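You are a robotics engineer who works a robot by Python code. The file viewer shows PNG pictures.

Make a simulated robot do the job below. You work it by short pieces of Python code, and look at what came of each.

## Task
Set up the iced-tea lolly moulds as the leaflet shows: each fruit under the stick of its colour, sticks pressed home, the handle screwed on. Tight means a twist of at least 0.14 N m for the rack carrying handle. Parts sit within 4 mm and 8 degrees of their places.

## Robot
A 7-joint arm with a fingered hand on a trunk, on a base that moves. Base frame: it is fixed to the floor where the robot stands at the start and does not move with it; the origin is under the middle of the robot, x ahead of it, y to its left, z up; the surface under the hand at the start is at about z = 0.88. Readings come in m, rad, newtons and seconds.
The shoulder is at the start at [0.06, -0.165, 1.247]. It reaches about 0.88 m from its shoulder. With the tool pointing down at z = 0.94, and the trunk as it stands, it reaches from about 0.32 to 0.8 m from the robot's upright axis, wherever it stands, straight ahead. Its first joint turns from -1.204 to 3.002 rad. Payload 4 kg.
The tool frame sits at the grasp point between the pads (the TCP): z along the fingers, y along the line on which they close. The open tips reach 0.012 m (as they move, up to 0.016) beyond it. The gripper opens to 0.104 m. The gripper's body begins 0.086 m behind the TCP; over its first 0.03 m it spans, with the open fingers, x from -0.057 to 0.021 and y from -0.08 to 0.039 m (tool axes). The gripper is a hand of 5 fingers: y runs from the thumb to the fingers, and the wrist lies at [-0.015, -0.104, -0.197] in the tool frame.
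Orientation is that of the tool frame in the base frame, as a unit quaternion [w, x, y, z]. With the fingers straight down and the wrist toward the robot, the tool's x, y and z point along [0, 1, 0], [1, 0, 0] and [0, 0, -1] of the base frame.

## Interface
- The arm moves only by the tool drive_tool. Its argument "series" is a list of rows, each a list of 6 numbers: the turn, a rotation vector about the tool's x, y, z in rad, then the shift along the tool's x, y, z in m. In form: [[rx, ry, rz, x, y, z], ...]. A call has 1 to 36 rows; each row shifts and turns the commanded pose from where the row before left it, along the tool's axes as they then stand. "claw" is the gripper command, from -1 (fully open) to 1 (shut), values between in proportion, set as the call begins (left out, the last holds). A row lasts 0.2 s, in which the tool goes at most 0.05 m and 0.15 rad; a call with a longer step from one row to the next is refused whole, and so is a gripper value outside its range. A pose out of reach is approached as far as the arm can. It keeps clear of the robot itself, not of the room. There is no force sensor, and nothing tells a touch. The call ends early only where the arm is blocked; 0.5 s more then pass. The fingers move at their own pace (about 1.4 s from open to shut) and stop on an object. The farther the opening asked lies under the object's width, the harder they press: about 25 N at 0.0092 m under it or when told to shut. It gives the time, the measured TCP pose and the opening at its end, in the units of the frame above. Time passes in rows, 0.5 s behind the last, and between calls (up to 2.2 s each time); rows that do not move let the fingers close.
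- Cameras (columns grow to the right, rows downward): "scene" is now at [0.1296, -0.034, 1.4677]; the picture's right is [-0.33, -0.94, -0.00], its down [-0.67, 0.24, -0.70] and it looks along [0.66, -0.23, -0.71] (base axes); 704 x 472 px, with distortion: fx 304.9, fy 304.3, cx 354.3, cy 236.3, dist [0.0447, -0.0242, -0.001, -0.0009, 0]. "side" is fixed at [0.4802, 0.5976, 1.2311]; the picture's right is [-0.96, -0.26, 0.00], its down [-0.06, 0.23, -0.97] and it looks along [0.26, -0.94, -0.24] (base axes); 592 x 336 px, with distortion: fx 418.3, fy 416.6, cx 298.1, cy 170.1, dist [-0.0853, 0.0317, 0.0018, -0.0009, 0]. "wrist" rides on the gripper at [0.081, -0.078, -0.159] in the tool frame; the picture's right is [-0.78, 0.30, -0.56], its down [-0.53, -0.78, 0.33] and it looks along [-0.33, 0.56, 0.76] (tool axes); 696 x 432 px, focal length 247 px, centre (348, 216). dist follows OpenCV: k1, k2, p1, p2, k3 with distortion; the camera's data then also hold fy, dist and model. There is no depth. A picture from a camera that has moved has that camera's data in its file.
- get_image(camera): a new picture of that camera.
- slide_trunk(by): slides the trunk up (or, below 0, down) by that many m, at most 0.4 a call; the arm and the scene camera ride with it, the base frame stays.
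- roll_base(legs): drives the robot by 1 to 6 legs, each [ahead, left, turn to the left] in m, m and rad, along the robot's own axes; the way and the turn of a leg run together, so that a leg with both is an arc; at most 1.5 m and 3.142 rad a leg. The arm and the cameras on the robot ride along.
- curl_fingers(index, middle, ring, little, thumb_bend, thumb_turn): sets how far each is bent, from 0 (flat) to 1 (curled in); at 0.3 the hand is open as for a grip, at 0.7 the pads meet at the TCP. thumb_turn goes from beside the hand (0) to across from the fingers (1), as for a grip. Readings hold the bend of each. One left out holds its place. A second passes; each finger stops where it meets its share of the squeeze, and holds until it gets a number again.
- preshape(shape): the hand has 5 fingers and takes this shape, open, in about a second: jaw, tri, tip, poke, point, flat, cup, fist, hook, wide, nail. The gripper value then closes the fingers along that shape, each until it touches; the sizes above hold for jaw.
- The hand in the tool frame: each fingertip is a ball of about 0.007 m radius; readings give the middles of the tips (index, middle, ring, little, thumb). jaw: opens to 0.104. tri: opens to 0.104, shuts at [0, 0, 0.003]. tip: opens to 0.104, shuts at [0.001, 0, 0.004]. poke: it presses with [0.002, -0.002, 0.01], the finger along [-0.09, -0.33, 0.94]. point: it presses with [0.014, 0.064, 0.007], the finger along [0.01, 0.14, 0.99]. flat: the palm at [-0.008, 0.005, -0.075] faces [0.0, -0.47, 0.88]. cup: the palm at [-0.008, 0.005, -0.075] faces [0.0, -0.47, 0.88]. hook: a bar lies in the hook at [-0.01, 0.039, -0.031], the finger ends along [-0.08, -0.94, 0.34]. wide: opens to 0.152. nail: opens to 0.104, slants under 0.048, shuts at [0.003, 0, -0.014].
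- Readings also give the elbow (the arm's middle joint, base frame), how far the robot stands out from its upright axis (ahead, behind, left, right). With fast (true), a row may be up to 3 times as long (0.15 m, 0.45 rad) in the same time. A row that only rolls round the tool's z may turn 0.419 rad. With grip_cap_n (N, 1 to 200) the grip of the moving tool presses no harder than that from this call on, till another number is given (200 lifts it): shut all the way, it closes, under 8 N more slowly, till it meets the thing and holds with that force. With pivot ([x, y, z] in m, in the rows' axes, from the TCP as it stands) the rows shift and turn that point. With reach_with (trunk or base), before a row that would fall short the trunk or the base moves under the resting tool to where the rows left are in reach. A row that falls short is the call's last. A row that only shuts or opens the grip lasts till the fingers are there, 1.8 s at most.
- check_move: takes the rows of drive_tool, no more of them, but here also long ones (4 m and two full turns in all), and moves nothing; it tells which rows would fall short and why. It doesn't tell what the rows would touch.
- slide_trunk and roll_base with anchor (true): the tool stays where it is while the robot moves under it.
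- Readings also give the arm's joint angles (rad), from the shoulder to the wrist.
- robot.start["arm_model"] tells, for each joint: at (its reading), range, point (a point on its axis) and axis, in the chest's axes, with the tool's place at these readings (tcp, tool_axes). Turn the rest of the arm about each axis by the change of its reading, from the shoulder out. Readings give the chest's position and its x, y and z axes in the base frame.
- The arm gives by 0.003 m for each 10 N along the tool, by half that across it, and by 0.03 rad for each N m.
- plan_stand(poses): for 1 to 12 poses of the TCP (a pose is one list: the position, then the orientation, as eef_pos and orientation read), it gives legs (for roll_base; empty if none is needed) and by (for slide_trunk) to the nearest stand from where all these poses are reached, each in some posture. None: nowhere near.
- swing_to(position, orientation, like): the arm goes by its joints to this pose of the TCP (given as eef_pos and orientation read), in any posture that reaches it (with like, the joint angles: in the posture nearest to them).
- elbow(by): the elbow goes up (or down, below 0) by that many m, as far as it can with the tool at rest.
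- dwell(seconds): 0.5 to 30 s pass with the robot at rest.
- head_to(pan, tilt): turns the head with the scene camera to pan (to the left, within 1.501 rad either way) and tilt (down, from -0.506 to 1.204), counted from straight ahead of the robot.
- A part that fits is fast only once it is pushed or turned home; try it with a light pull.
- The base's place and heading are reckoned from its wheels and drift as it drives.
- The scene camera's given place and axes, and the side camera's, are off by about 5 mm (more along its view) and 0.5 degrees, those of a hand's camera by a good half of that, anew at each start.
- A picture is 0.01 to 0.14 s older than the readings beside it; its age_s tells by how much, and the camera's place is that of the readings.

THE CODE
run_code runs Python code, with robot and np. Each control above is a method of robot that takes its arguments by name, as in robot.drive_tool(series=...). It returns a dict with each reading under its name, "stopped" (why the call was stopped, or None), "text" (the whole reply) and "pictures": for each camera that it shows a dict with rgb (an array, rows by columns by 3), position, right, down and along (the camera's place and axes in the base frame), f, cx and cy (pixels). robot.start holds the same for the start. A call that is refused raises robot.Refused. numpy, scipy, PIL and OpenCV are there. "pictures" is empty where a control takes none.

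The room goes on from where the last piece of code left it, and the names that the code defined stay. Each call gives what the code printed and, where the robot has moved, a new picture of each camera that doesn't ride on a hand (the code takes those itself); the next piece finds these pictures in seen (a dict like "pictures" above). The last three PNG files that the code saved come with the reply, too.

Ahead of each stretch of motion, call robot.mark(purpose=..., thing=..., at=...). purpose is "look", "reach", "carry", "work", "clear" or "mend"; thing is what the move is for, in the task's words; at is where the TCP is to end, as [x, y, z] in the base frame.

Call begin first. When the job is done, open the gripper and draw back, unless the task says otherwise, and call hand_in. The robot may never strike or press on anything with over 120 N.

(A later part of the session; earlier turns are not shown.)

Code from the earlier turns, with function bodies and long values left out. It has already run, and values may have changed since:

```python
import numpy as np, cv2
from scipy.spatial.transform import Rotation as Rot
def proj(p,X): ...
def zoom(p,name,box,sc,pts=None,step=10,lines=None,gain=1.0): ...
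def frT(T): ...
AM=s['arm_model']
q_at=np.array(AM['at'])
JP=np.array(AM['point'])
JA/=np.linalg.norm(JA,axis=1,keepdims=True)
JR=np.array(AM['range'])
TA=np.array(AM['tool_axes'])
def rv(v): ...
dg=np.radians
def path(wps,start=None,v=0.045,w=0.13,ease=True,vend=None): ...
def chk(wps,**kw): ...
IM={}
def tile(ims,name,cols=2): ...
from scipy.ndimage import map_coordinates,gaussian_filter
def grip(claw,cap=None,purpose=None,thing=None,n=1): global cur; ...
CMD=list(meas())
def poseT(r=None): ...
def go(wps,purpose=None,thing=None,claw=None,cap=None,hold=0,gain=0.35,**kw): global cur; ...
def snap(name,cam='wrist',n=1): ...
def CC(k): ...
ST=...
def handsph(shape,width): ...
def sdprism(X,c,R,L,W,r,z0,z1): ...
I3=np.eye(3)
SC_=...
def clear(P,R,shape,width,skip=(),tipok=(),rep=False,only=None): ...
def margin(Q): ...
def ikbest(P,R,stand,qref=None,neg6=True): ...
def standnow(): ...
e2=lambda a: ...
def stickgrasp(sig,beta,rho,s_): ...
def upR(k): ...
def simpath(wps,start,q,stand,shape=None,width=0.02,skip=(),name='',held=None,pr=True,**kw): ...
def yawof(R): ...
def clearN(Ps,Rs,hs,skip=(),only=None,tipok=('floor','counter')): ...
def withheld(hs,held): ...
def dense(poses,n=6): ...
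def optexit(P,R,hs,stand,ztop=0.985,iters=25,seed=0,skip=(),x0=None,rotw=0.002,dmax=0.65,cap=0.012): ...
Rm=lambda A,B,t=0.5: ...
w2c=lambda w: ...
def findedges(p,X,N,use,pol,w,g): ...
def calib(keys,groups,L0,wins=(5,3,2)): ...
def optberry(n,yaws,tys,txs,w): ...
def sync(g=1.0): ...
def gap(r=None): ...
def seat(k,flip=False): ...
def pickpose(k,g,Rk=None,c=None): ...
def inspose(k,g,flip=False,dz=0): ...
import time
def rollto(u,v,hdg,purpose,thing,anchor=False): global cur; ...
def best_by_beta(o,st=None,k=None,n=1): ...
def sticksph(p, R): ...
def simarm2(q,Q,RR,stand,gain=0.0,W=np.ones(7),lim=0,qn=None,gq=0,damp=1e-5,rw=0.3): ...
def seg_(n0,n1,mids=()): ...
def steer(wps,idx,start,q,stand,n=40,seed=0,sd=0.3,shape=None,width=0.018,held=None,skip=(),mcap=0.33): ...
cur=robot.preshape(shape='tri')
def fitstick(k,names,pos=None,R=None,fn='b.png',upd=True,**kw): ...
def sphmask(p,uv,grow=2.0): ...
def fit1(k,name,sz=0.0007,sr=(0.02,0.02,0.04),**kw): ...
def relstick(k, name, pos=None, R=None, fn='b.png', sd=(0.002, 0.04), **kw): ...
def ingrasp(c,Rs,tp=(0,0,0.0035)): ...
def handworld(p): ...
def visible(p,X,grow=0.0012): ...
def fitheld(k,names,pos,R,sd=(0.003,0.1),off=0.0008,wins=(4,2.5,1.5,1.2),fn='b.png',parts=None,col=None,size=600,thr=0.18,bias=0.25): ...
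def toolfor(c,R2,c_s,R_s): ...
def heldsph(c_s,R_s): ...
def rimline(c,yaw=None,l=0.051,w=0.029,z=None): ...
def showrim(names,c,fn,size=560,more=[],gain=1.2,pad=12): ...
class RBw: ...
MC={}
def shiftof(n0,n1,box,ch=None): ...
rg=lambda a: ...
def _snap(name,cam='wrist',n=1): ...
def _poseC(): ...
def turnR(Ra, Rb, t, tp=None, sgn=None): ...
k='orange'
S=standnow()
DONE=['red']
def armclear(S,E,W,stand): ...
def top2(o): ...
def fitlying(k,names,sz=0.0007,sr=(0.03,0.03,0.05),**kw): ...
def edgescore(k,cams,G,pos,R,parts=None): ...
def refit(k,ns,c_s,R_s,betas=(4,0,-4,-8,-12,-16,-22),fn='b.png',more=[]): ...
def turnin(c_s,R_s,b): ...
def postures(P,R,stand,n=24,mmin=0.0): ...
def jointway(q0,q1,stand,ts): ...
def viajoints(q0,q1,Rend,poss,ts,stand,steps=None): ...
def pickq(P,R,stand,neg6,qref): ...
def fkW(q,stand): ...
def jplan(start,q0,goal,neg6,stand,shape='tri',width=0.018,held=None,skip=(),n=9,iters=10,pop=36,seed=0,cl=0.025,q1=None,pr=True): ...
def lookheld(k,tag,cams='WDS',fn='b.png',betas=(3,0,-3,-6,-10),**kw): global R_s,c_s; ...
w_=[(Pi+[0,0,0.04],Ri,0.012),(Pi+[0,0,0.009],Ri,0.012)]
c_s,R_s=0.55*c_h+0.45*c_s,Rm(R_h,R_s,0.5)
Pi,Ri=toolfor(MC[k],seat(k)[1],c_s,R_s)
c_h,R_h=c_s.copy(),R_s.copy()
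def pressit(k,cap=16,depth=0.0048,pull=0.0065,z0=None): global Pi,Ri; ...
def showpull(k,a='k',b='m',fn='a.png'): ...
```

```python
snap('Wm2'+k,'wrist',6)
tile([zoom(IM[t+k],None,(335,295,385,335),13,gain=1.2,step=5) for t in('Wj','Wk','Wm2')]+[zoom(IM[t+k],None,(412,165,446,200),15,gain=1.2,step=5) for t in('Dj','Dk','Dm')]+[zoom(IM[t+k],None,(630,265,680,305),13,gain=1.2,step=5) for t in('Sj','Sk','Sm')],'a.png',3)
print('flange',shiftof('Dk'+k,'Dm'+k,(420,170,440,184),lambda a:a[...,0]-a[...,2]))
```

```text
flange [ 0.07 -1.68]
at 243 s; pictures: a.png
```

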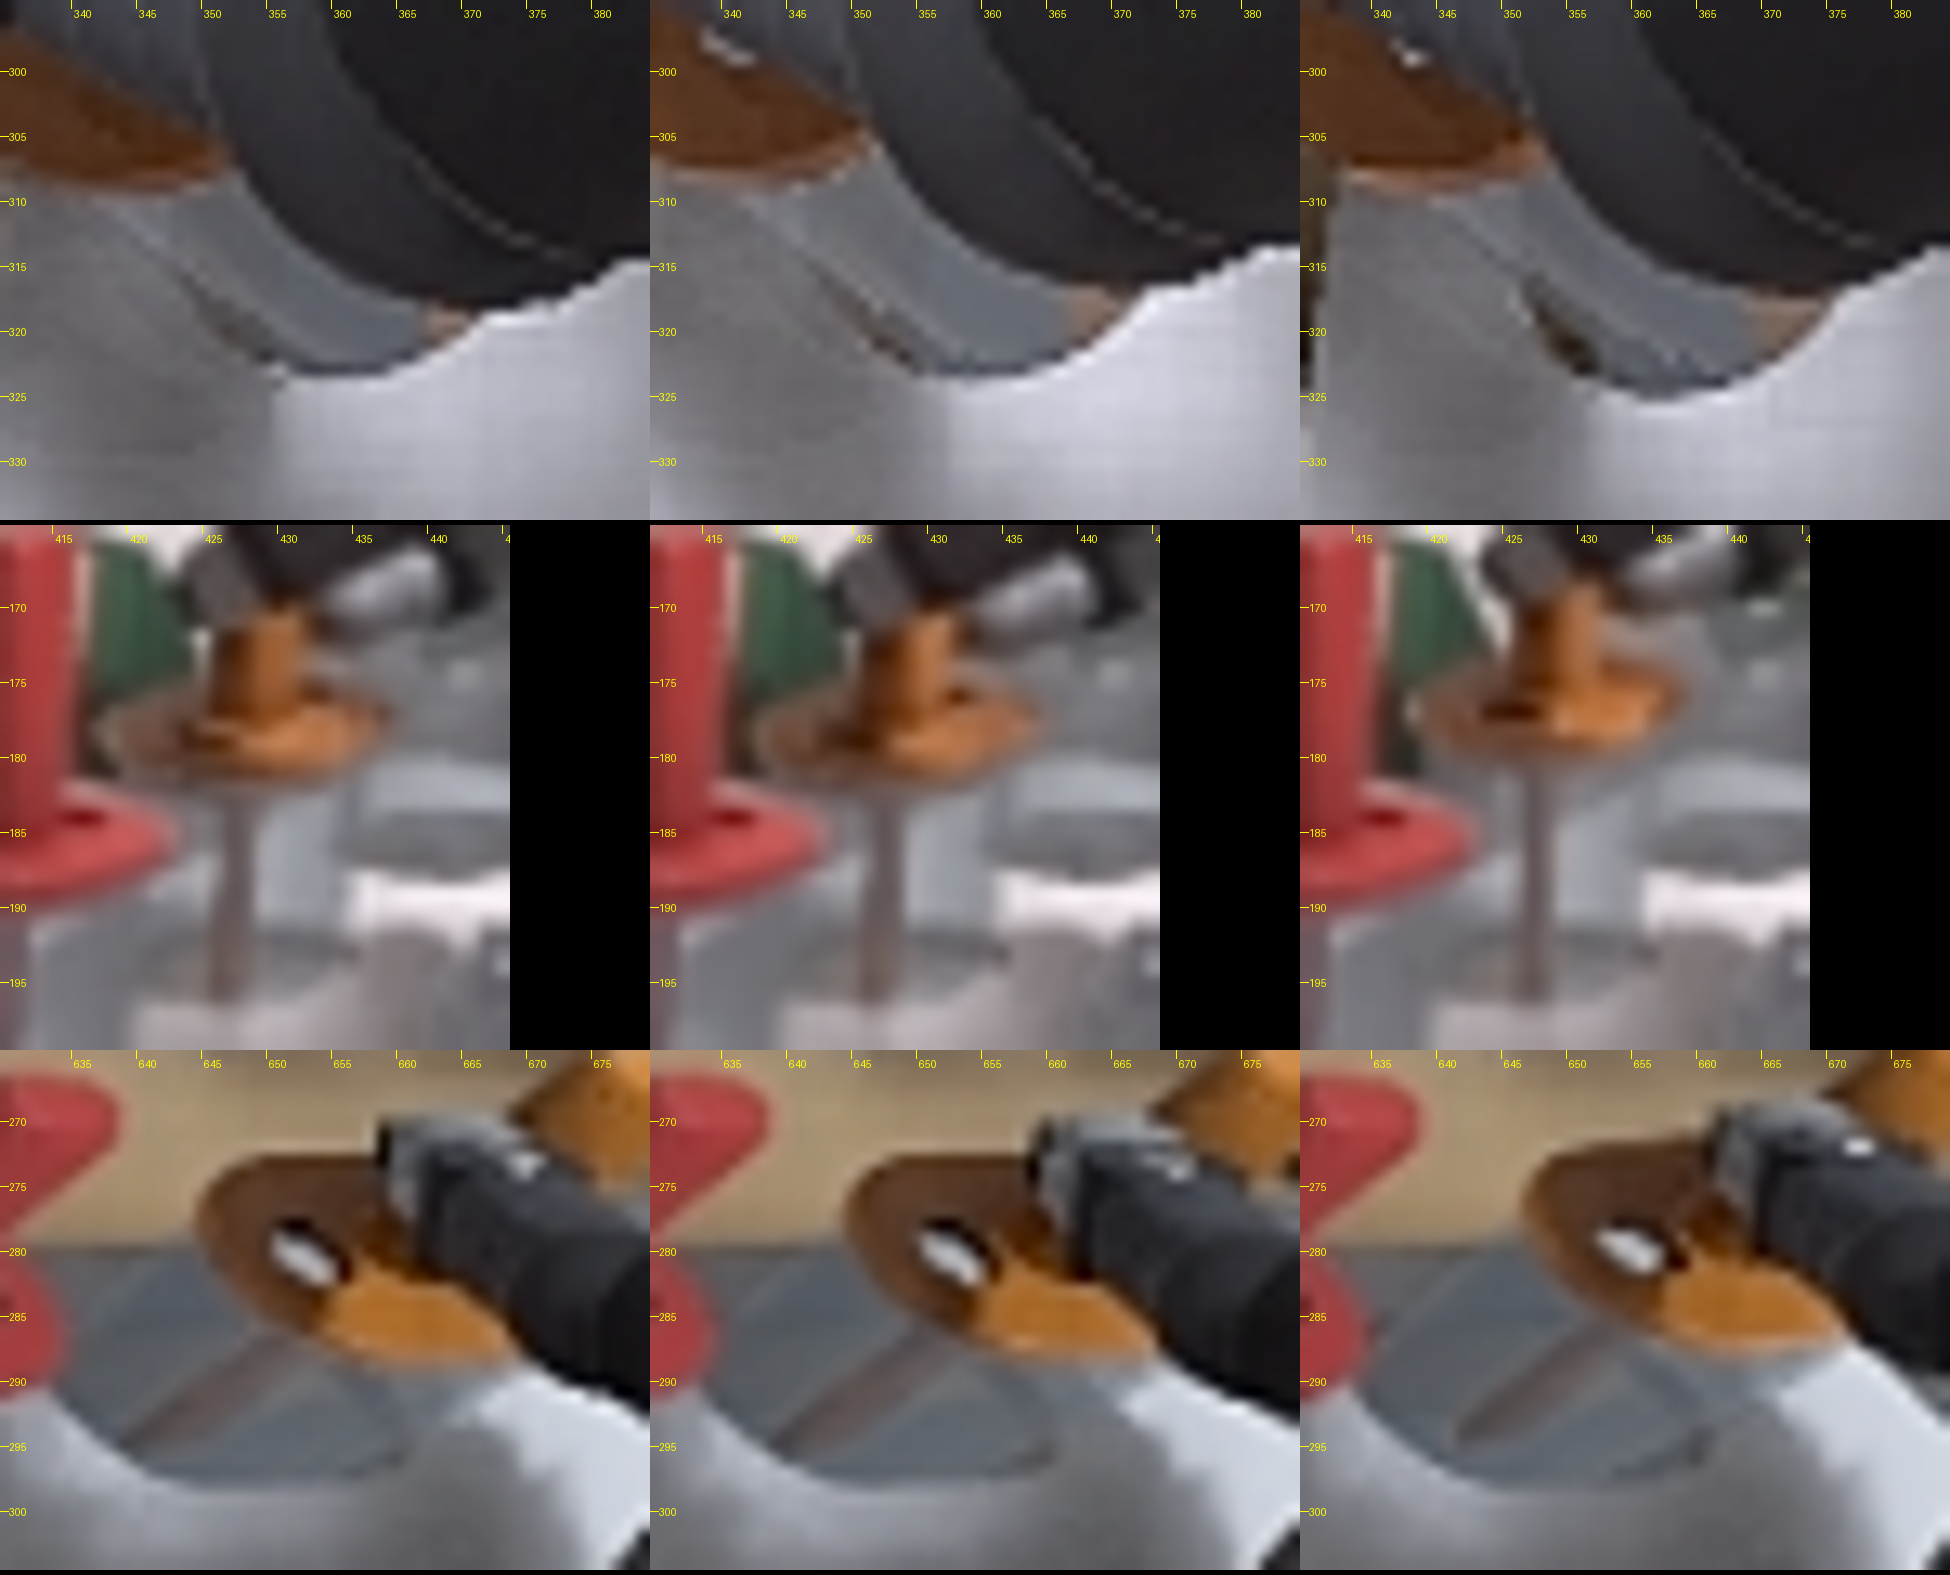

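```python
def prof(n,cols,y0,y1,dy=0,dx=0,ch=lambda a:a[...,0]-a[...,2]):
    g_=ch(IM[n]['rgb'].astype(float));ys=np.arange(y0,y1,0.5)
    return np.mean([map_coordinates(g_,[ys+dy,np.full(len(ys),c+dx)],order=1) for c in cols],0).round(0).astype(int)
rb=lambda a:a[...,0]-a[...,2]
si=shiftof('Dk'+k,'Di'+k,(424,170,440,180),rb);print(si)
for cols in((423,424,425),(430,431,432)):
    print('pressed',prof('Dk'+k,cols,177,187));print('pulled ',prof('Dm'+k,cols,177,187,-1.68,0.07));print('loose  ',prof('Di'+k,cols,177,187,-3.6,0))
```

```text
[-0.2  -3.22]
pressed [37 38 38 40 42 44 45 41 38 31 24 20 15 15 16 18 21 20 19 15]
pulled  [38 40 42 45 47 50 49 47 41 33 25 16 10  5  4  5  7 12 15 19]
loose   [42 43 45 46 48 51 54 58 57 56 49 41 31 21 13  5  2  0  1  3]
pressed [ 98 103 109 111 113 105  97  81  64  46  28  16   4  -1  -6  -8  -9 -10 -10 -10]
pulled  [112 119 124 127 124 118 105  87  68  49  32  18   9   3  -1  -4  -6  -7  -8  -9]
loose   [109 115 122 128 130 130 124 116 103  87  70  52  38  24  15   8   4   0  -2  -4]
at 243 s; pictures: none, as the robot has not moved
```

```python
def setdown(k,dz=0.0,w=0.03):
    go([(Pi+[0,0,dz],Ri,0.004)],'work',k+' stick',gain=0)
    grip(w2c(w),purpose='clear',thing=k+' stick');snap('Dp'+k,'side',4);snap('Wp'+k)
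    sync(0.6);ST[k][0],ST[k][1]=MC[k].copy(),seat(k)[1];DONE.append(k)
setdown(k)
print('flange vs pressed',shiftof('Dk'+k,'Dp'+k,(420,174,440,184),rb))
k='yellow';S=standnow();res=[]
for sig in(1,-1):
  for be in range(90,136,5):
    for rho in range(-20,21,10):
      for s_ in(0.014,0.017,0.02):
        gg=(sig,be,rho,s_);P,R=pickpose(k,gg);p_,Rg=stickgrasp(*gg);hs=handsph('tip',0.026);X=hs[0][:,:3]@Rg.T+p_
        own=(sdprism(X,np.zeros(3),I3,.055,.033,.0165,0,.0045)-hs[0][:,3]).min();o=clear(P,R,hs,0,skip=['s_yellow'],tipok=('floor','counter'));m=min(o.values())
        if min(m,own)>0.001: res.append((min(m,own),own,top2(o),gg,round(ikbest(P,R,S,neg6=False)[0],2),round(yawof(R))))
for r in sorted(res,key=lambda t:-t[0]-0.01*min(t[4],0.3))[:14]: print('%.1f own %.1f'%(r[0]*1e3,r[1]*1e3),*r[2:])
```

```text
t 243.3 P [ 0.5402 -0.1538  1.0065] w 0.0096 stop None q [-0.532, 2.213, -1.161, 2.054, -0.171, -1.121, -1.709] elb [0.419 0.059 1.404]
  err mm [-1.  -0.1  1. ] deg [ 0.08 -0.08 -0.1 ] rows 2  eef-cam [ 0.5  1.3 -0.1]
t 244.8 P [ 0.5408 -0.1538  1.0058] w 0.029 stop None q [-0.534, 2.211, -1.159, 2.056, -0.171, -1.122, -1.71] elb [0.418 0.057 1.406]
  tips [[0.0089, 0.0212, 0.0046], [-0.0079, 0.0222, 0.005], [-0.0255, -0.0071, -0.0561], [-0.0355, -0.0077, -0.0618], [0.0005, -0.0233, 0.0033]] [0.58, 0.59, 0.96, 0.96, 0.58, 1.0]
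flange vs pressed [-0.5   0.02]
5.0 own 5.0 rings 5.8 floor 10.7 (1, 90, 20, 0.017) 0.5 -58
4.0 own 4.0 rings 5.8 bench 9.8 (1, 95, 20, 0.017) 0.5 -58
3.9 own 4.1 rings 3.9 bench 14.7 (1, 95, 10, 0.017) 0.5 -60
3.9 own 5.1 rings 3.9 floor 16.1 (1, 90, 10, 0.017) 0.5 -60
3.6 own 6.0 rings 3.6 bench 7.1 (1, 100, 20, 0.02) 0.5 -58
3.6 own 7.0 rings 3.6 floor 10.3 (1, 95, 20, 0.02) 0.5 -58
3.5 own 8.0 rings 3.5 floor 9.9 (1, 90, 20, 0.02) 0.5 -58
3.2 own 3.3 rings 3.2 bench 13.7 (1, 100, 0, 0.017) 0.5 -63
3.1 own 3.1 rings 3.9 bench 9.9 (1, 100, 10, 0.017) 0.5 -60
3.0 own 3.0 bench 5.3 rings 5.8 (1, 100, 20, 0.017) 0.5 -58
3.0 own 4.2 rings 3.0 floor 16.7 (1, 95, 0, 0.017) 0.5 -63
2.8 own 4.9 bench 2.8 rings 3.7 (1, 105, 20, 0.02) 0.5 -58
2.7 own 5.1 rings 2.7 wall 7.7 (1, 90, 0, 0.017) 0.5 -63
2.5 own 2.7 rings 2.5 bench 11.3 (1, 105, -10, 0.017) 0.5 -66
at 245 s; pictures: scene, side
```

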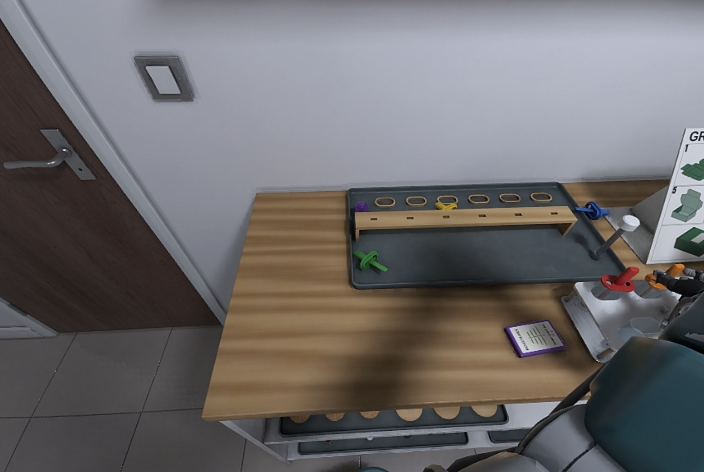

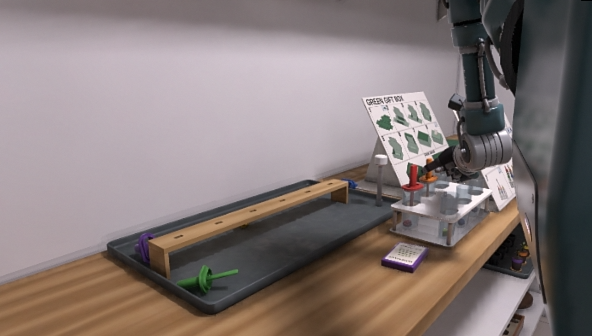

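```python
def heldsph(c_s,R_s):
    L=np.array([(x,0,z,0.005) for z in(0.01,0.02,0.03,0.038,0.045) for x in(-0.004,0.004)]+[(x,y,0.0015,0.004) for x,y in [(0.0235,0),(-0.0235,0)]+[(sx*a,sy*b) for a,b in((0,0.0125),(0.011,0.0125),(0.02,0.009)) for sx in(1,-1) for sy in(1,-1)]]+[(x,0,z,0.003) for z in(-0.012,-0.022,-0.031,-0.04,-0.048) for x in(-0.003,0.003)])
    return np.c_[L[:,:3]@R_s.T+c_s,L[:,3]]
g=(1,95,6,0.0175);P,R=pickpose(k,g);print(P,yawof(R),clear(P,R,'tip',0.026,rep=True,skip=['s_yellow']))
c_s,R_s=R.T@(ST[k][0]-P),R.T@upR(k);held=heldsph(c_s,R_s);hs=withheld(handsph('tip',0.016),held)
print(clear(P,R,hs,0,rep=True,skip=['s_yellow']))
ex=optexit(P+[0,0,0.001],R,hs,S,ztop=0.965,skip=['s_yellow','floor','counter'],x0=[0.3,0.2,1.0,0,0,0,1.8,0.5,2.5,0,0,0,2.0,0.5,6.6,0,0,0],iters=20,cap=0.008)
for e in ex: print(e[0]-P,np.degrees(Rot.from_matrix(e[1]@R.T).as_rotvec()).round(1),clear(*e,hs,0,rep=True,skip=['s_yellow']))
for dz in(0.03,0.05,0.07): print(dz,clear(P+[0,0,dz],R,'tip',0.104,rep=True),clear(P+[0,0,dz],R,'tri',0.104,rep=True))
```

```text
[0.8465 0.163  0.9037] -61.5 {'rings': np.float64(3.0), 'floor': np.float64(4.8), 'counter': np.float64(8.9), 'bench': np.float64(16.8), 'wall': np.float64(29.7)}
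{'rings': np.float64(-1.7), 'floor': np.float64(1.4), 'counter': np.float64(5.5), 'bench': np.float64(16.8), 'wall': np.float64(29.7)}
exit min 2.0 mm [[-0.8, 1.3, 0.2, 0.5, -0.3, 2.7], [1.9, 1.2, 2.9, 0.3, -0.4, 1.6], [2.3, 1.7, 6.1, 0.0, -0.4, 1.2]]
[-0.008   0.0128  0.0028] [ 3.  -1.7 15.6] {'floor': np.float64(3.2), 'counter': np.float64(7.3), 'bench': np.float64(10.9), 'rings': np.float64(11.6), 'rim': np.float64(73.0)}
[0.0189 0.0116 0.0302] [ 1.5 -2.   9.2] {'bench': np.float64(13.3), 'rings': np.float64(22.2), 'floor': np.float64(31.1), 'counter': np.float64(35.2), 'wall': np.float64(39.6)}
[0.0228 0.0167 0.062 ] [ 0.  -2.1  6.8] {'wall': np.float64(29.7), 'bench': np.float64(34.7), 'rings': np.float64(53.3), 'floor': np.float64(63.0), 'counter': np.float64(67.1)}
0.03 {'bench': np.float64(16.2), 'wall': np.float64(29.7), 's_yellow': np.float64(30.6), 'floor': np.float64(31.1), 'rings': np.float64(31.7)} {'bench': np.float64(16.2), 'wall': np.float64(29.7), 'rings': np.float64(29.9), 's_yellow': np.float64(30.6), 'floor': np.float64(31.1)}
0.05 {'bench': np.float64(14.0), 'wall': np.float64(29.7), 's_yellow': np.float64(41.0), 'floor': np.float64(51.1), 'rings': np.float64(51.5)} {'bench': np.float64(14.0), 'wall': np.float64(29.7), 's_yellow': np.float64(41.0), 'rings': np.float64(49.9), 'floor': np.float64(51.1)}
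0.07 {'bench': np.float64(22.2), 'wall': np.float64(29.7), 's_yellow': np.float64(55.1), 'floor': np.float64(71.1), 'rings': np.float64(71.5)} {'bench': np.float64(22.2), 'wall': np.float64(29.7), 's_yellow': np.float64(55.1), 'rings': np.float64(69.9), 'floor': np.float64(71.1)}
at 245 s; pictures: none, as the robot has not moved
```

```python
def retreat(up=0.022,back=0.014):
    P0,Ra=poseT();return [(P0-Ra[:,2]*back+[0,0,up],Ra,0.014)]
H=P+[0.002,0.002,0.05];r_=retreat(0.026,0.012)
st,q,o_=simpath(r_,poseT(),cur['joint angles'],S,'tri',0.03,name='retreat')
print(clear(*st,'tri',0.03,rep=True));postures(H,R,S,24,0.2)
a_=r_+jplan(st,q,(H+[-0.004,0,0.025],R),True,S,shape='tri',width=0.03,n=10)+[(H,R,0.02)]
st,q,o_=simpath(a_,poseT(),cur['joint angles'],S,'tri',0.03,name='reach');print(o_[::3,[0,1,2,3,4,5,6,8,9,10]].round(2))
b_=[(P+[0,0,0.02],R,0.01),(P,R,0.007)]
stp,qp,o_=simpath(b_,st,q,S,'tip',0.026,name='down',skip=['s_yellow']);chk(a_+b_)
cl=[(P+[0,0.003,0.010],R,0.006),(P+[0.019,0.010,0.019],rv([0,0,0.08])@R,0.012),(P+[0.022,0.016,0.062],rv([0,0,0.2])@R,0.025)]
st,q,o_=simpath(cl,stp,qp,S,'tip',0.016,name='lift',skip=['s_yellow','floor','counter','rings'],held=held)
```

```text
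retreat    rows 4 ikerr 0.0mm jm 0.28 arm 0.126 body 0.151 dq 0.03 q [-0.5   2.29 -1.24  2.1  -0.22 -1.09 -1.64] E [0.42 0.08 1.43] {'s_orange': 5.2, 'cups': 9.4, 's_red': 32.1}
{'s_orange': np.float64(11.7), 'cups': np.float64(39.7), 's_red': np.float64(40.6), 'rack': np.float64(72.2), 'handle': np.float64(112.5)}
[ 0.8   0.35  0.05  1.12 -0.53 -1.71  0.91] m 0.30 arm 0.096 body 0.109 [0.5  0.26 1.04]
[ 0.82  0.22  0.27  1.12 -0.76 -1.63  0.8 ] m 0.38 arm 0.093 body 0.098 [0.5  0.3  1.04]
[ 0.81  0.48 -0.18  1.12 -0.29 -1.77  1.04] m 0.24 arm 0.109 body 0.123 [0.51 0.22 1.05]
[ 0.86  0.61 -0.43  1.12 -0.04 -1.79  1.19] m 0.22 arm 0.130 body 0.137 [0.51 0.19 1.08]
[ 0.95  0.73 -0.71  1.12  0.21 -1.78  1.33] m 0.23 arm 0.134 body 0.149 [0.51 0.16 1.11]
[ 1.09  0.81 -1.03  1.12  0.46 -1.73  1.47] m 0.27 arm 0.134 body 0.159 [0.52 0.14 1.14]
[ 1.28  0.86 -1.4   1.12  0.69 -1.66  1.59] m 0.35 arm 0.133 body 0.165 [0.53 0.13 1.18]
[ 1.48  0.86 -1.78  1.12  0.91 -1.55  1.69] m 0.45 arm 0.132 body 0.167 [0.54 0.14 1.22]
[ 1.67  0.8  -2.14  1.12  1.13 -1.43  1.76] m 0.42 arm 0.131 body 0.165 [0.54 0.15 1.26]
[ 0.8   0.35  0.05  1.12  2.61  1.71 -2.23] m 0.25 arm 0.096 body 0.109 [0.5  0.26 1.04]
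[ 0.82  0.22  0.27  1.12  2.38  1.63 -2.34] m 0.38 arm 0.093 body 0.098 [0.5  0.3  1.04]
[ 1.28  0.86 -1.4   1.12 -2.45  1.66 -1.55] m 0.35 arm 0.133 body 0.165 [0.53 0.13 1.18]
[ 1.48  0.86 -1.78  1.12 -2.23  1.55 -1.45] m 0.45 arm 0.132 body 0.167 [0.54 0.14 1.22]
[ 1.67  0.8  -2.14  1.12 -2.01  1.43 -1.38] m 0.42 arm 0.131 body 0.165 [0.54 0.15 1.26]
jplan cost 0.917 q1 [ 1.54  0.88 -1.79  1.17  0.93 -1.59  1.68] margin 0.31 path [(0.553, -0.159, 1.081), (0.561, -0.168, 1.116), (0.56, -0.175, 1.133), (0.563, -0.173, 1.125), (0.583, -0.152, 1.096), (0.625, -0.107, 1.059), (0.682, -0.041, 1.025), (0.741, 0.034, 1.0), (0.795, 0.105, 0.982), (0.845, 0.165, 0.979)]
reach      rows 44 ikerr 0.0mm jm 0.17 arm 0.129 body 0.149 dq 0.11 q [ 0.97  0.75 -0.78  1.12  0.27 -1.77  1.37] E [0.52 0.15 1.12] {'s_orange': 5.3, 'cups': 9.9, 'bench': 25.0}
[[-0.53  2.21 -1.18  2.05 -0.18 -1.11 -1.69  0.35  0.13  0.16]
 [-0.44  2.28 -1.25  2.11 -0.2  -1.11 -1.57  0.28  0.16  0.15]
 [-0.29  2.25 -1.23  2.1  -0.1  -1.16 -1.4   0.31  0.15  0.15]
 [-0.15  2.22 -1.22  2.1  -0.02 -1.21 -1.21  0.34  0.15  0.15]
 [-0.01  2.18 -1.2   2.08  0.06 -1.26 -1.02  0.39  0.15  0.15]
 [ 0.13  2.13 -1.18  2.06  0.14 -1.32 -0.82  0.44  0.14  0.16]
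 [ 0.26  2.05 -1.15  2.03  0.22 -1.39 -0.62  0.48  0.14  0.16]
 [ 0.38  1.99 -1.12  1.99  0.3  -1.44 -0.4   0.52  0.14  0.17]
 [ 0.48  1.89 -1.08  1.94  0.38 -1.51 -0.18  0.5   0.14  0.18]
 [ 0.58  1.78 -1.03  1.87  0.45 -1.57  0.05  0.44  0.15  0.18]
 [ 0.66  1.65 -0.98  1.79  0.5  -1.64  0.29  0.37  0.16  0.18]
 [ 0.73  1.47 -0.9   1.68  0.53 -1.71  0.53  0.29  0.16  0.18]
 [ 0.82  1.23 -0.83  1.53  0.5  -1.79  0.8   0.22  0.14  0.18]
 [ 0.92  0.96 -0.79  1.33  0.4  -1.83  1.1   0.17  0.14  0.16]
 [ 0.99  0.76 -0.78  1.13  0.28 -1.8   1.35  0.21  0.13  0.15]]
down       rows 7 ikerr 0.0mm jm 0.25 arm 0.102 body 0.147 dq 0.02 q [ 0.91  0.72 -0.79  1.05  0.26 -1.68  1.42] E [0.51 0.16 1.1 ] {'rings': 3.0, 'bench': 16.8, 'floor': 18.5}
every row is in reach
fingertips at the last pose, as now bent (base frame): [[0.845, -0.228, 0.9], [0.829, -0.229, 0.904], [0.82, -0.195, 0.963], [0.81, -0.194, 0.97], [0.834, -0.184, 0.899]]
lift       rows 7 ikerr 0.0mm jm 0.31 arm 0.104 body 0.147 dq 0.06 q [ 0.99  0.76 -0.8   1.15  0.29 -1.66  1.23] E [0.52 0.15 1.12] {'bench': 3.7, 'wall': 23.3, 'rim': 46.3}
at 245 s; pictures: scene, side
```

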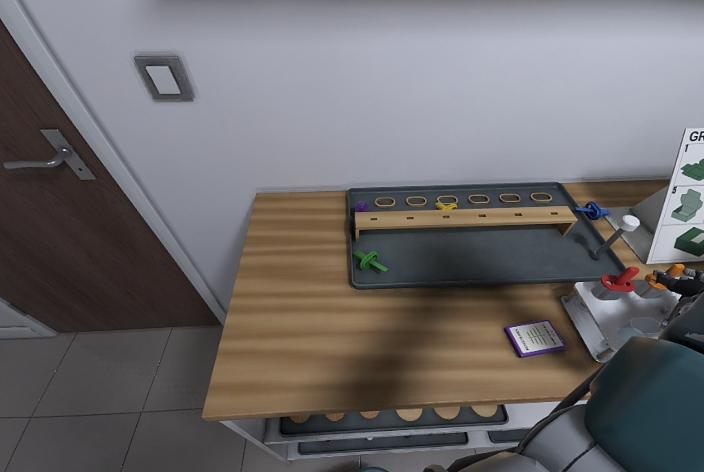

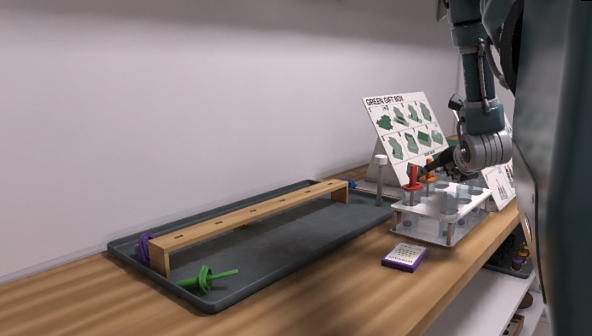

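```python
st,q,o_=simpath(r_,poseT(),cur['joint angles'],S,'tri',0.03,name='retreat');st0,q0=st,q
Hh=(H+[-0.004,0,0.025],R);q1=pickq(*Hh,S,False,np.array([1.3,0.9,-1.5,1.15,-2.3,1.6,-1.5]));print(q1)
a_=r_+jplan(st,q,Hh,False,S,shape='tri',width=0.03,n=10,q1=q1,iters=14)+[(H,R,0.02)]
st,q,o_=simpath(a_,poseT(),cur['joint angles'],S,'tri',0.03,name='reach');print(o_[::3,[0,1,2,3,4,5,6,8,9,10]].round(2))
stp,qp,o_=simpath(b_,st,q,S,'tip',0.026,name='down',skip=['s_yellow']);chk(a_+b_)
def lying(u,v,thh,pitch=-15.3):
    h=np.r_[e2(thh)*np.cos(dg(pitch)),np.sin(dg(pitch))];x=np.r_[e2(thh+90),0];return np.array([u,v,0.9045]),np.array([x,np.cross(h,x),h]).T
for thh in(10,30,50,70):
  for uv in((0.66,0.12),(0.66,0.22)):
    c,Rk=lying(*uv,thh);P2,R2=pickpose(k,(1,68,0,0.033),Rk,c);print(thh,uv,top2(clear(P2,R2,'tip',0.028,skip=['s_yellow','floor','counter'])),pickq(P2,R2,S,False,np.array([0.5,1.5,-1.2,1.5,-2.2,1.5,-1.7])).round(2))
```

```text
retreat    rows 4 ikerr 0.0mm jm 0.28 arm 0.126 body 0.151 dq 0.03 q [-0.5   2.29 -1.24  2.1  -0.22 -1.09 -1.64] E [0.42 0.08 1.43] {'s_orange': 5.2, 'cups': 9.4, 's_red': 32.1}
[ 1.5401  0.8816 -1.7935  1.1671 -2.2129  1.5949 -1.4617]
jplan cost 0.701 q1 [ 1.54  0.88 -1.79  1.17 -2.21  1.59 -1.46] margin 0.21 path [(0.572, -0.151, 1.072), (0.6, -0.142, 1.096), (0.625, -0.113, 1.098), (0.654, -0.068, 1.087), (0.686, -0.021, 1.071), (0.72, 0.019, 1.053), (0.757, 0.057, 1.03), (0.789, 0.098, 1.003), (0.816, 0.136, 0.979), (0.845, 0.165, 0.979)]
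reach      rows 23 ikerr 544.1mm jm 0.02 arm 0.104 body 0.128 dq 0.31 q [-1.13  2.55 -0.64  1.41 -2.84 -0.49  1.42] E [0.54 0.18 1.35] {'s_orange': 5.2, 'cups': 8.6, 'bench': 24.9}
[[-0.53  2.2  -1.17  2.05 -0.18 -1.12 -1.7   0.37  0.13  0.16]
 [-0.44  2.37 -1.27  2.05 -0.35 -0.95 -1.55  0.2   0.18  0.14]
 [-0.18  2.41 -1.3   1.89 -0.97 -0.59 -1.23  0.16  0.2   0.13]
 [-0.15  2.36 -1.14  1.76 -1.7  -0.45 -0.75  0.2   0.19  0.13]
 [-0.58  2.49 -0.88  1.59 -2.05 -0.58 -0.37  0.08  0.17  0.13]
 [-0.88  2.55 -0.63  1.43 -2.62 -0.49  0.32  0.02  0.13  0.14]
 [-1.11  2.55 -0.62  1.52 -2.84 -0.43  0.98  0.02  0.12  0.15]
 [-1.13  2.55 -0.63  1.44 -2.84 -0.53  1.46  0.02  0.12  0.15]]
down       rows 7 ikerr 493.0mm jm 0.02 arm 0.127 body 0.152 dq 0.02 q [-1.13  2.55 -0.63  1.35 -2.84 -0.4   1.38] E [0.54 0.18 1.35] {'rings': 3.0, 'bench': 16.8, 'floor': 18.5}
every row is in reach
fingertips at the last pose, as now bent (base frame): [[0.845, -0.228, 0.9], [0.828, -0.229, 0.904], [0.82, -0.195, 0.963], [0.81, -0.194, 0.97], [0.834, -0.184, 0.899]]
10 (0.66, 0.12) bench -7.8 rim 61.2 [ 1.59  0.84 -2.27  1.15 -1.67  1.74 -1.37]
10 (0.66, 0.22) bench -7.8 s_purple 36.5 [ 1.62  0.64 -2.33  1.15 -1.5   1.77 -1.23]
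30 (0.66, 0.12) bench -7.8 rim 50.1 [ 1.64  0.91 -2.27  1.42 -1.91  1.69 -1.43]
30 (0.66, 0.22) bench -7.7 legs 13.3 [ 1.65  0.67 -2.31  1.39 -1.73  1.72 -1.29]
50 (0.66, 0.12) bench 1.4 rim 36.8 [ 1.59  1.02 -2.17  1.68 -2.22  1.67 -1.55]
50 (0.66, 0.22) bench 2.4 legs 27.1 [ 1.62  0.76 -2.22  1.64 -2.03  1.73 -1.39]
70 (0.66, 0.12) rim 19.7 bench 21.7 [ 1.5   1.17 -2.08  1.9  -2.52  1.61 -1.72]
70 (0.66, 0.22) rim 18.8 bench 22.8 [ 1.56  0.87 -2.14  1.87 -2.34  1.71 -1.54]
at 245 s; pictures: scene, side
```

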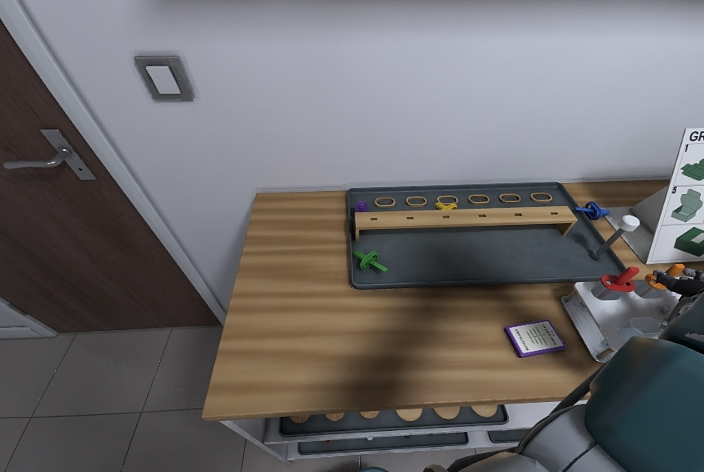

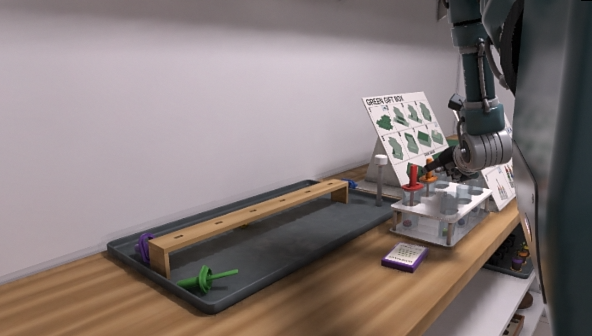

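```python
am=robot.start['arm_model']
KK=[np.array([[0,-a[2],a[1]],[a[2],0,-a[0]],[-a[1],a[0],0]]) for a in np.array(JA)/np.linalg.norm(JA,axis=1,keepdims=True)];TCP0=np.array(AM['tcp']);TR0=Rot.from_matrix(TA.T).as_matrix()
def fkN(q):
    N=len(q);R=np.tile(I3,(N,1,1));t=np.zeros((N,3));pts=np.zeros((N,7,3));axs=np.zeros((N,7,3))
    for i in range(7):
        pts[:,i]=R@JP[i]+t;axs[:,i]=R@JA[i];a=(q[:,i]-q_at[i])[:,None,None];Ri=I3+np.sin(a)*KK[i]+(1-np.cos(a))*(KK[i]@KK[i])
        t=t+(R@(JP[i]-Ri@JP[i])[...,None])[...,0];R=R@Ri
    return R@TCP0+t,R@TR0,pts,axs
def logN(M):
    v=np.stack([M[...,2,1]-M[...,1,2],M[...,0,2]-M[...,2,0],M[...,1,0]-M[...,0,1]],-1)/2;s=np.linalg.norm(v,axis=-1,keepdims=True);c=(np.trace(M,axis1=-2,axis2=-1)[...,None]-1)/2;return v*np.arctan2(s,c)/(s+1e-12)
def simN(q0,Ps,Rs,stand,its=3):
    # Ps (N,T,3), Rs (N,T,3,3); no limits applied
    Cq=rv([0,0,stand[2]]);c0=np.array([stand[0],stand[1],stand[3]]);N,T=Ps.shape[:2];q=np.tile(np.array(q0,float),(N,1));Q=np.zeros((N,T,7));err=np.zeros((N,T));X=np.zeros((N,T,7,3))
    for t in range(T):
        Pl=(Ps[:,t]-c0)@Cq;Rl=Cq.T@Rs[:,t]
        for it in range(its):
            p,r,pts,axs=fkN(q);J=np.concatenate([np.cross(axs,p[:,None]-pts),axs*0.3],2).transpose(0,2,1);e=np.c_[Pl-p,0.3*logN(Rl@r.transpose(0,2,1))]
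            dq=(J.transpose(0,2,1)@np.linalg.solve(J@J.transpose(0,2,1)+1e-5*np.eye(6),e[...,None]))[...,0];q=q+dq*np.minimum(1,0.4/np.abs(dq).max(1,keepdims=True))
        Q[:,t]=q;err[:,t]=np.linalg.norm(e,axis=1);X[:,t]=pts@Cq.T+c0
    return Q,err,X
def tplan(start,q0,guess,stand,shape='tri',width=0.018,held=None,skip=(),tail=[],qend=None,T=24,iters=14,pop=80,seed=0,cl=0.025,sp=0.025,sr=0.3,mcap=0.25,wq=0.1,nb=3):
    # guess: list of poses ending at the goal; smooth offsets are added to it
    rng=np.random.default_rng(seed);hs=withheld(handsph(shape,width),held);keep=np.ones(len(hs[0]),bool);keep[1::2]=False;keep|=hs[1]>1;hs=(hs[0][keep],hs[1][keep])
    rows,Qg,Rg=path(guess,start=start,v=0.01,w=0.03,ease=False);idx=np.round(np.linspace(0,len(Qg)-1,T+1)[1:]).astype(int);Qg,Rg=Qg[idx],Rg[idx];ts=np.arange(1,T+1)/T
    B=np.stack([np.sin((j+1)*np.pi*ts)/(j+1) for j in range(nb)],1);m0=max(0.003,clearN(start[0][None],start[1][None],hs,skip=skip)[0]);m1=max(0.003,clearN(Qg[-1:],Rg[-1:],hs,skip=skip)[0])
    need=np.minimum(cl,np.minimum(m0+ts*0.12,m1+(1-ts)*0.12));tP,tR=(dense([(Qg[-1],Rg[-1])]+[t[:2] for t in tail],2) if tail else (np.zeros((0,3)),np.zeros((0,3,3))))
    near=[k for k in SC_ if k not in skip and clearN(Qg,Rg,hs,only=[k]).min()<0.13];mc=min(mcap,margin(np.array(q0)[None])[0]+0.02)
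    def mk(X):
        X=X.reshape(len(X),nb,6);O=B@X;return Qg+O[...,:3]*sp,Rot.from_rotvec((O[...,3:]*sr).reshape(-1,3)).as_matrix().reshape(len(X),T,3,3)@Rg
    def cost(X):
        Ps,Rs=mk(X);N=len(X);Q,err,J=simN(q0,np.concatenate([Ps,np.tile(tP,(N,1,1))],1),np.concatenate([Rs,np.tile(tR,(N,1,1,1))],1),stand);mg=np.minimum(Q-JR[:,0],JR[:,1]-Q).min(2)
        m=clearN(Ps.reshape(-1,3),Rs.reshape(-1,3,3),hs,only=near).reshape(N,T);Jf=J[:,::3].reshape(-1,7,3);a,b=armclear(Jf[:,1],Jf[:,3],Jf[:,5],stand);ab=np.minimum(a,b).reshape(N,-1).min(1)
        P_=np.concatenate([np.tile(start[0],(N,1,1)),Ps],1);R_=np.concatenate([np.tile(start[1],(N,1,1,1)),Rs],1);seg=np.linalg.norm(np.diff(P_,axis=1),axis=2).sum(1);ang=np.linalg.norm(logN(R_[:,1:]@R_[:,:-1].transpose(0,1,3,2)),axis=2).sum(1)
        dq=np.abs(np.diff(np.concatenate([np.tile(q0,(N,1,1)),Q],1),axis=1));v=np.maximum(need-m,0)
        c=30*v.max(1)+30*v.mean(1)+3*np.maximum(mc-mg.min(1),0)+1.0*np.maximum(0.35-mg[:,-1],0)+5*np.maximum(0.035-ab,0)+seg+0.12*ang+0.03*dq.sum((1,2))+np.maximum(dq.max((1,2))-0.28,0)+20*np.maximum(err.max(1)-0.003,0)+0.01*np.linalg.norm(X,axis=1)
        if qend is not None: c+=wq*np.linalg.norm(Q[:,-1]-qend,axis=1)
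        return c,Q,mg
    mu=np.zeros(nb*6);sd=np.ones(nb*6);best=(9e9,mu)
    for it in range(iters):
        X=mu+sd*rng.standard_normal((pop,nb*6));X[0]=best[1];X[1]=mu;c,Q,mg=cost(X);i=np.argsort(c)[:pop//8]
        if c[i[0]]<best[0]: best=(c[i[0]],X[i[0]].copy(),Q[i[0],-1],mg[i[0]].min())
        sd=0.6*sd+0.4*np.sqrt(((X[i]-mu)**2).mean(0));mu=X[i].mean(0)
    Ps,Rs=mk(best[1][None]);print('tplan cost %.3f'%best[0],'qend',best[2].round(2),'margin %.2f'%best[3],'path',Ps[0,2::3].round(3).tolist())
    return [(Ps[0,i],Rs[0,i]) for i in range(1,T,2)]
t0=time.time()
gs=[(np.array([0.58,-0.12,1.08]),Rm(st0[1],R,0.15)),(np.array([0.72,0.02,1.05]),Rm(st0[1],R,0.6)),Hh]
w_=tplan(st0,q0,gs,S,'tri',0.03,tail=[(H,R),(P,R)],qend=q1,sr=0.45);print(time.time()-t0)
a_=r_+w_+[(H,R,0.02)]
st,q,o_=simpath(a_,poseT(),cur['joint angles'],S,'tri',0.03,name='reach');print(o_[::2,[0,1,2,3,4,5,6,8,9,10]].round(2))
```

```text
tplan cost 1.625 qend [ 1.11  0.81 -1.24  1.05 -2.57  1.61 -1.56] margin 0.19 path [[0.609, -0.147, 1.083], [0.666, -0.113, 1.084], [0.708, -0.05, 1.079], [0.742, 0.018, 1.07], [0.771, 0.061, 1.061], [0.805, 0.095, 1.041], [0.83, 0.127, 1.013], [0.845, 0.165, 0.979]]
10.015042304992676
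reach      rows 29 ikerr 0.0mm jm 0.19 arm 0.116 body 0.137 dq 0.24 q [ 1.2   0.84 -1.25  1.12 -2.54  1.69 -1.6 ] E [0.52 0.14 1.17] {'s_orange': 5.1, 'cups': 8.9, 's_yellow': 25.1}
[[-0.53  2.2  -1.18  2.05 -0.19 -1.12 -1.69  0.36  0.13  0.16]
 [-0.5   2.29 -1.24  2.1  -0.22 -1.09 -1.64  0.28  0.15  0.15]
 [-0.34  2.38 -1.23  1.99 -0.37 -0.79 -1.43  0.19  0.17  0.14]
 [-0.2   2.33 -1.14  1.88 -0.55 -0.54 -1.28  0.23  0.16  0.14]
 [ 0.    2.26 -1.05  1.8  -0.82 -0.19 -1.18  0.31  0.17  0.14]
 [ 0.41  2.05 -1.03  1.69 -1.    0.28 -1.26  0.52  0.17  0.16]
 [ 0.63  1.86 -1.02  1.53 -0.87  0.61 -1.52  0.71  0.16  0.18]
 [ 0.7   1.61 -0.91  1.31 -0.89  0.88 -1.7   0.95  0.14  0.18]
 [ 0.8   1.43 -0.82  1.24 -1.31  1.06 -1.64  0.95  0.14  0.18]
 [ 0.92  1.33 -0.84  1.26 -1.64  1.19 -1.59  0.81  0.13  0.18]
 [ 1.03  1.23 -0.91  1.28 -1.92  1.35 -1.55  0.66  0.12  0.18]
 [ 1.11  1.13 -1.    1.29 -2.15  1.49 -1.55  0.52  0.12  0.18]
 [ 1.18  1.   -1.1   1.25 -2.35  1.64 -1.57  0.37  0.13  0.17]
 [ 1.22  0.88 -1.22  1.18 -2.52  1.73 -1.61  0.27  0.14  0.17]
 [ 1.2   0.84 -1.25  1.12 -2.54  1.69 -1.6   0.32  0.13  0.16]]
at 245 s; pictures: none, as the robot has not moved
```

```python
for dq in(-0.06,0.06): simpath(a_,poseT(),np.array(cur['joint angles'])+dq*np.array([1,-0.2,-0.5,0,0,0.15,-0.7]),S,name='pert')
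chk(a_+b_)
stp,qp,o_=simpath(b_,st,q,S,'tip',0.026,name='down',skip=['s_yellow'])
cl=[(P+[0,0.003,0.010],R,0.006),(P+[0.019,0.010,0.019],rv([0,0,0.08])@R,0.012),(P+[0.022,0.016,0.062],rv([0,0,0.2])@R,0.025)]
st1,q1_,o_=simpath(cl,stp,qp,S,'tip',0.016,name='lift',skip=['s_yellow','floor','counter','rings'],held=held)
for thh,uv in((58,(0.655,0.2)),(58,(0.655,0.26)),(45,(0.645,0.26))):
    cL,RL=lying(*uv,thh);PL,RLt=toolfor(cL,RL,c_s,R_s);print(thh,uv,top2(clear(PL,RLt,hs,0,skip=['s_yellow','floor','counter'])))
    cm=[(np.array([0.77,(PL[1]+0.18)/2,0.99]),Rm(st1[1],RLt,0.5)),(PL+[0.012,0,0.06],RLt),(PL,RLt,0.015)]
    st2,q2,o_=simpath(cm,st1,q1_,S,'tip',0.016,name='move',skip=['s_yellow','floor','counter'],held=held)
    g2=(1,66,0,0.033);P2,R2=pickpose(k,g2,RL,cL)
    st3,q3,o_=simpath([(P2,R2,0.01)],st2,q2,S,'tip',0.028,name='regrip',skip=['s_yellow','floor','counter'])
for be in(60,63,66,69): print(be,top2(clear(*inspose(k,(1,be,0,0.033)),'tip',0.028,skip=['s_yellow'])))
postures(*inspose(k,g2),S,24,0.15)
```

```text
pert       rows 29 ikerr 0.0mm jm 0.18 arm 0.116 body 0.137 dq 0.28 q [ 1.23  0.85 -1.3   1.12 -2.51  1.68 -1.58] E [0.53 0.13 1.17] {}
pert       rows 29 ikerr 0.0mm jm 0.20 arm 0.117 body 0.137 dq 0.24 q [ 1.17  0.84 -1.19  1.12 -2.58  1.7  -1.61] E [0.52 0.14 1.16] {}
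every row is in reach
fingertips at the last pose, as now bent (base frame): [[0.845, -0.228, 0.9], [0.829, -0.229, 0.904], [0.82, -0.195, 0.963], [0.81, -0.194, 0.97], [0.834, -0.184, 0.899]]
down       rows 7 ikerr 0.0mm jm 0.31 arm 0.109 body 0.159 dq 0.02 q [ 1.12  0.81 -1.26  1.05 -2.56  1.6  -1.55] E [0.52 0.14 1.15] {'rings': 3.0, 'bench': 16.8, 'floor': 18.5}
lift       rows 7 ikerr 0.0mm jm 0.30 arm 0.111 body 0.159 dq 0.06 q [ 1.22  0.85 -1.26  1.15 -2.55  1.58 -1.74] E [0.52 0.13 1.17] {'bench': 3.7, 'wall': 23.3, 'rim': 46.3}
58 (0.655, 0.2) rim 12.5 bench 41.8
move       rows 11 ikerr 0.0mm jm 0.20 arm 0.152 body 0.167 dq 0.23 q [ 0.92  1.27 -1.37  2.09 -2.66  1.59 -1.42] E [0.43 0.02 1.18] {'rim': 12.5, 'bench': 22.1, 'wall': 45.3}
regrip     rows 5 ikerr 4.3mm jm 0.02 arm 0.129 body 0.164 dq 0.12 q [ 1.06  0.93 -1.45  1.74 -2.55  1.99 -1.74] E [0.5  0.11 1.14] {'bench': 13.0, 'rim': 14.7, 's_green': 41.8}
58 (0.655, 0.26) rim 11.9 s_green 35.7
move       rows 11 ikerr 0.0mm jm 0.18 arm 0.134 body 0.166 dq 0.22 q [ 0.96  1.1  -1.38  2.07 -2.67  1.74 -1.38] E [0.46 0.06 1.15] {'rim': 11.9, 'bench': 23.0, 's_green': 35.7}
regrip     rows 5 ikerr 21.8mm jm 0.02 arm 0.128 body 0.157 dq 0.11 q [ 1.17  0.78 -1.59  1.68 -2.44  1.99 -1.63] E [0.53 0.15 1.15] {'s_green': 7.5, 'bench': 13.6, 'rim': 14.1}
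45 (0.645, 0.26) rim 5.6 s_green 33.0
move       rows 12 ikerr 0.0mm jm 0.02 arm 0.133 body 0.166 dq 0.19 q [ 0.95  1.03 -1.34  2.02 -2.59  1.9  -1.22] E [0.47 0.08 1.14] {'rim': 5.6, 'bench': 23.3, 's_green': 33.0}
regrip     rows 5 ikerr 27.7mm jm 0.02 arm 0.112 body 0.158 dq 0.14 q [ 1.29  0.74 -1.73  1.57 -2.2   1.99 -1.44] E [0.54 0.17 1.17] {'bench': 10.5, 'rim': 11.8, 's_green': 12.5}
60 cups 13.1 leaflet 21.1
63 cups 10.2 leaflet 21.1
66 cups 7.6 leaflet 21.1
69 cups 4.8 leaflet 21.1
[ 1.45  2.27 -2.1   1.63 -0.66 -0.41 -2.54] m 0.30 arm 0.124 body 0.144 [ 0.12 -0.02  1.26]
[ 1.19  2.18 -2.07  1.63 -0.78 -0.54 -2.22] m 0.39 arm 0.124 body 0.154 [ 0.16 -0.03  1.31]
[ 0.88  2.09 -2.    1.63 -0.81 -0.68 -1.98] m 0.47 arm 0.124 body 0.162 [ 0.21 -0.03  1.34]
[ 0.51  2.03 -1.85  1.63 -0.78 -0.82 -1.77] m 0.54 arm 0.122 body 0.168 [ 0.26 -0.02  1.36]
[ 0.08  1.99 -1.65  1.63 -0.72 -0.95 -1.59] m 0.57 arm 0.119 body 0.170 [ 0.32 -0.01  1.37]
[-0.37  2.   -1.42  1.63 -0.65 -1.08 -1.41] m 0.56 arm 0.116 body 0.172 [0.38 0.01 1.36]
[-0.78  2.05 -1.24  1.63 -0.55 -1.19 -1.23] m 0.37 arm 0.111 body 0.174 [0.43 0.03 1.34]
[ 1.45  2.27 -2.1   1.63  2.48  0.41  0.6 ] m 0.30 arm 0.124 body 0.144 [ 0.12 -0.02  1.26]
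[ 1.19  2.18 -2.07  1.63  2.36  0.54  0.92] m 0.39 arm 0.124 body 0.154 [ 0.16 -0.03  1.31]
[ 0.88  2.09 -2.    1.63  2.34  0.68  1.16] m 0.47 arm 0.124 body 0.162 [ 0.21 -0.03  1.34]
[ 0.51  2.03 -1.85  1.63  2.36  0.82  1.37] m 0.50 arm 0.122 body 0.168 [ 0.26 -0.02  1.36]
[ 0.08  1.99 -1.65  1.63  2.42  0.95  1.55] m 0.45 arm 0.119 body 0.170 [ 0.32 -0.01  1.37]
[-0.37  2.   -1.42  1.63  2.5   1.08  1.73] m 0.37 arm 0.116 body 0.172 [0.38 0.01 1.36]
[-0.78  2.05 -1.24  1.63  2.59  1.19  1.91] m 0.27 arm 0.111 body 0.174 [0.43 0.03 1.34]
at 245 s; pictures: scene, side
```

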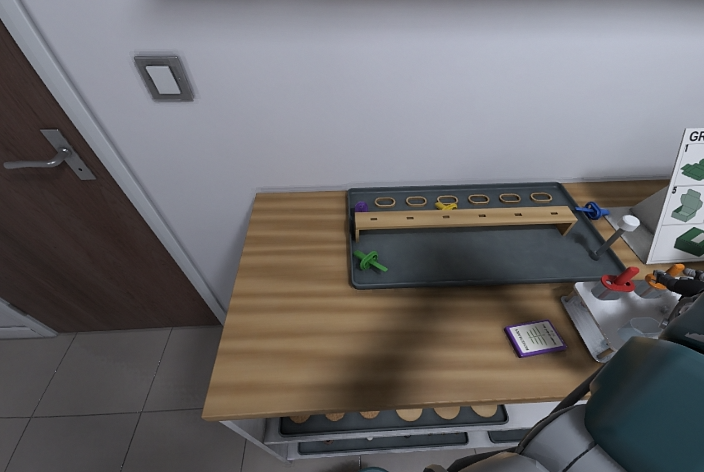

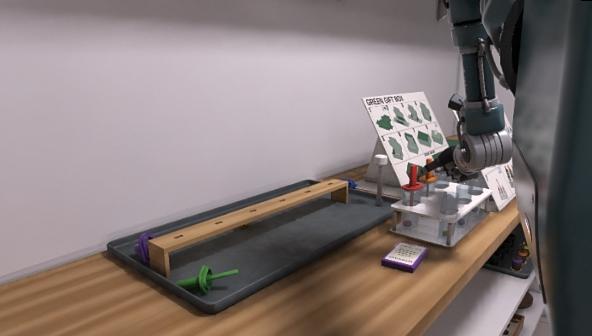

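```python
for thh,uv in((58,(0.657,0.08)),(58,(0.657,0.02)),(50,(0.653,0.02)),(50,(0.653,-0.03)),(42,(0.65,0.0))):
    cL,RL=lying(*uv,thh);PL,RLt=toolfor(cL,RL,c_s,R_s);print(thh,uv,top2(clear(PL,RLt,hs,0,skip=['s_yellow','floor','counter'])))
    cm=[(np.array([0.77,(PL[1]+0.18)/2,0.99]),Rm(st1[1],RLt,0.5)),(PL+[0.012,0,0.06],RLt),(PL,RLt,0.015)]
    st2,q2,o_=simpath(cm,st1,q1_,S,'tip',0.016,name='move',skip=['s_yellow','floor','counter'],held=held)
    g2=(1,66,0,0.033);P2,R2=pickpose(k,g2,RL,cL)
    st3,q3,o_=simpath([(P2,R2,0.01)],st2,q2,S,'tip',0.028,name='regrip',skip=['s_yellow','floor','counter'])
```

```text
58 (0.657, 0.08) rim 15.6 bench 38.5
move       rows 11 ikerr 0.0mm jm 0.22 arm 0.156 body 0.168 dq 0.22 q [ 0.88  1.55 -1.4   2.01 -2.64  1.23 -1.51] E [ 0.36 -0.02  1.24] {'rim': 15.6, 'bench': 22.5, 'wall': 45.1}
regrip     rows 5 ikerr 0.0mm jm 0.24 arm 0.133 body 0.176 dq 0.15 q [ 0.98  1.2  -1.41  1.76 -2.59  1.77 -1.87] E [0.44 0.04 1.17] {'bench': 10.0, 'rim': 17.6, 's_green': 60.2}
58 (0.657, 0.02) rim 16.2 bench 37.9
move       rows 12 ikerr 0.0mm jm 0.24 arm 0.133 body 0.168 dq 0.19 q [ 0.88  1.64 -1.44  1.92 -2.62  1.05 -1.57] E [ 0.34 -0.03  1.26] {'rim': 16.2, 'bench': 22.7, 'wall': 44.1}
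regrip     rows 5 ikerr 0.0mm jm 0.26 arm 0.136 body 0.180 dq 0.16 q [ 0.95  1.31 -1.4   1.72 -2.6   1.63 -1.93] E [0.42 0.02 1.19] {'bench': 9.4, 'rim': 18.1, 'rack': 76.5}
50 (0.653, 0.02) rim 14.4 bench 40.7
move       rows 12 ikerr 0.0mm jm 0.28 arm 0.138 body 0.168 dq 0.18 q [ 0.88  1.61 -1.41  1.9  -2.58  1.18 -1.49] E [ 0.35 -0.02  1.25] {'rim': 14.4, 'bench': 22.3, 'wall': 43.6}
regrip     rows 5 ikerr 0.0mm jm 0.30 arm 0.122 body 0.178 dq 0.15 q [ 0.97  1.26 -1.39  1.64 -2.54  1.7  -1.88] E [0.43 0.03 1.18] {'bench': 5.2, 'rim': 18.8, 'rack': 73.5}
50 (0.653, -0.03) rim 14.8 bench 40.1
move       rows 13 ikerr 0.0mm jm 0.31 arm 0.108 body 0.167 dq 0.16 q [ 0.88  1.67 -1.45  1.81 -2.55  1.03 -1.55] E [ 0.33 -0.03  1.26] {'rim': 14.8, 'bench': 22.6, 'wall': 42.8}
regrip     rows 5 ikerr 0.0mm jm 0.33 arm 0.112 body 0.180 dq 0.15 q [ 0.95  1.34 -1.39  1.58 -2.53  1.59 -1.94] E [0.41 0.01 1.2 ] {'bench': 4.7, 'rim': 19.3, 'rack': 59.7}
42 (0.65, 0.0) rim 12.5 rack 36.5
move       rows 13 ikerr 0.0mm jm 0.33 arm 0.130 body 0.167 dq 0.15 q [ 0.88  1.59 -1.4   1.84 -2.53  1.24 -1.45] E [ 0.35 -0.02  1.25] {'rim': 12.5, 'bench': 21.7, 'rack': 36.5}
regrip     rows 5 ikerr 0.0mm jm 0.28 arm 0.110 body 0.178 dq 0.14 q [ 0.98  1.25 -1.38  1.52 -2.48  1.73 -1.86] E [0.43 0.03 1.18] {'bench': 1.6, 'rim': 20.6, 'rack': 62.4}
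at 245 s; pictures: none, as the robot has not moved
```

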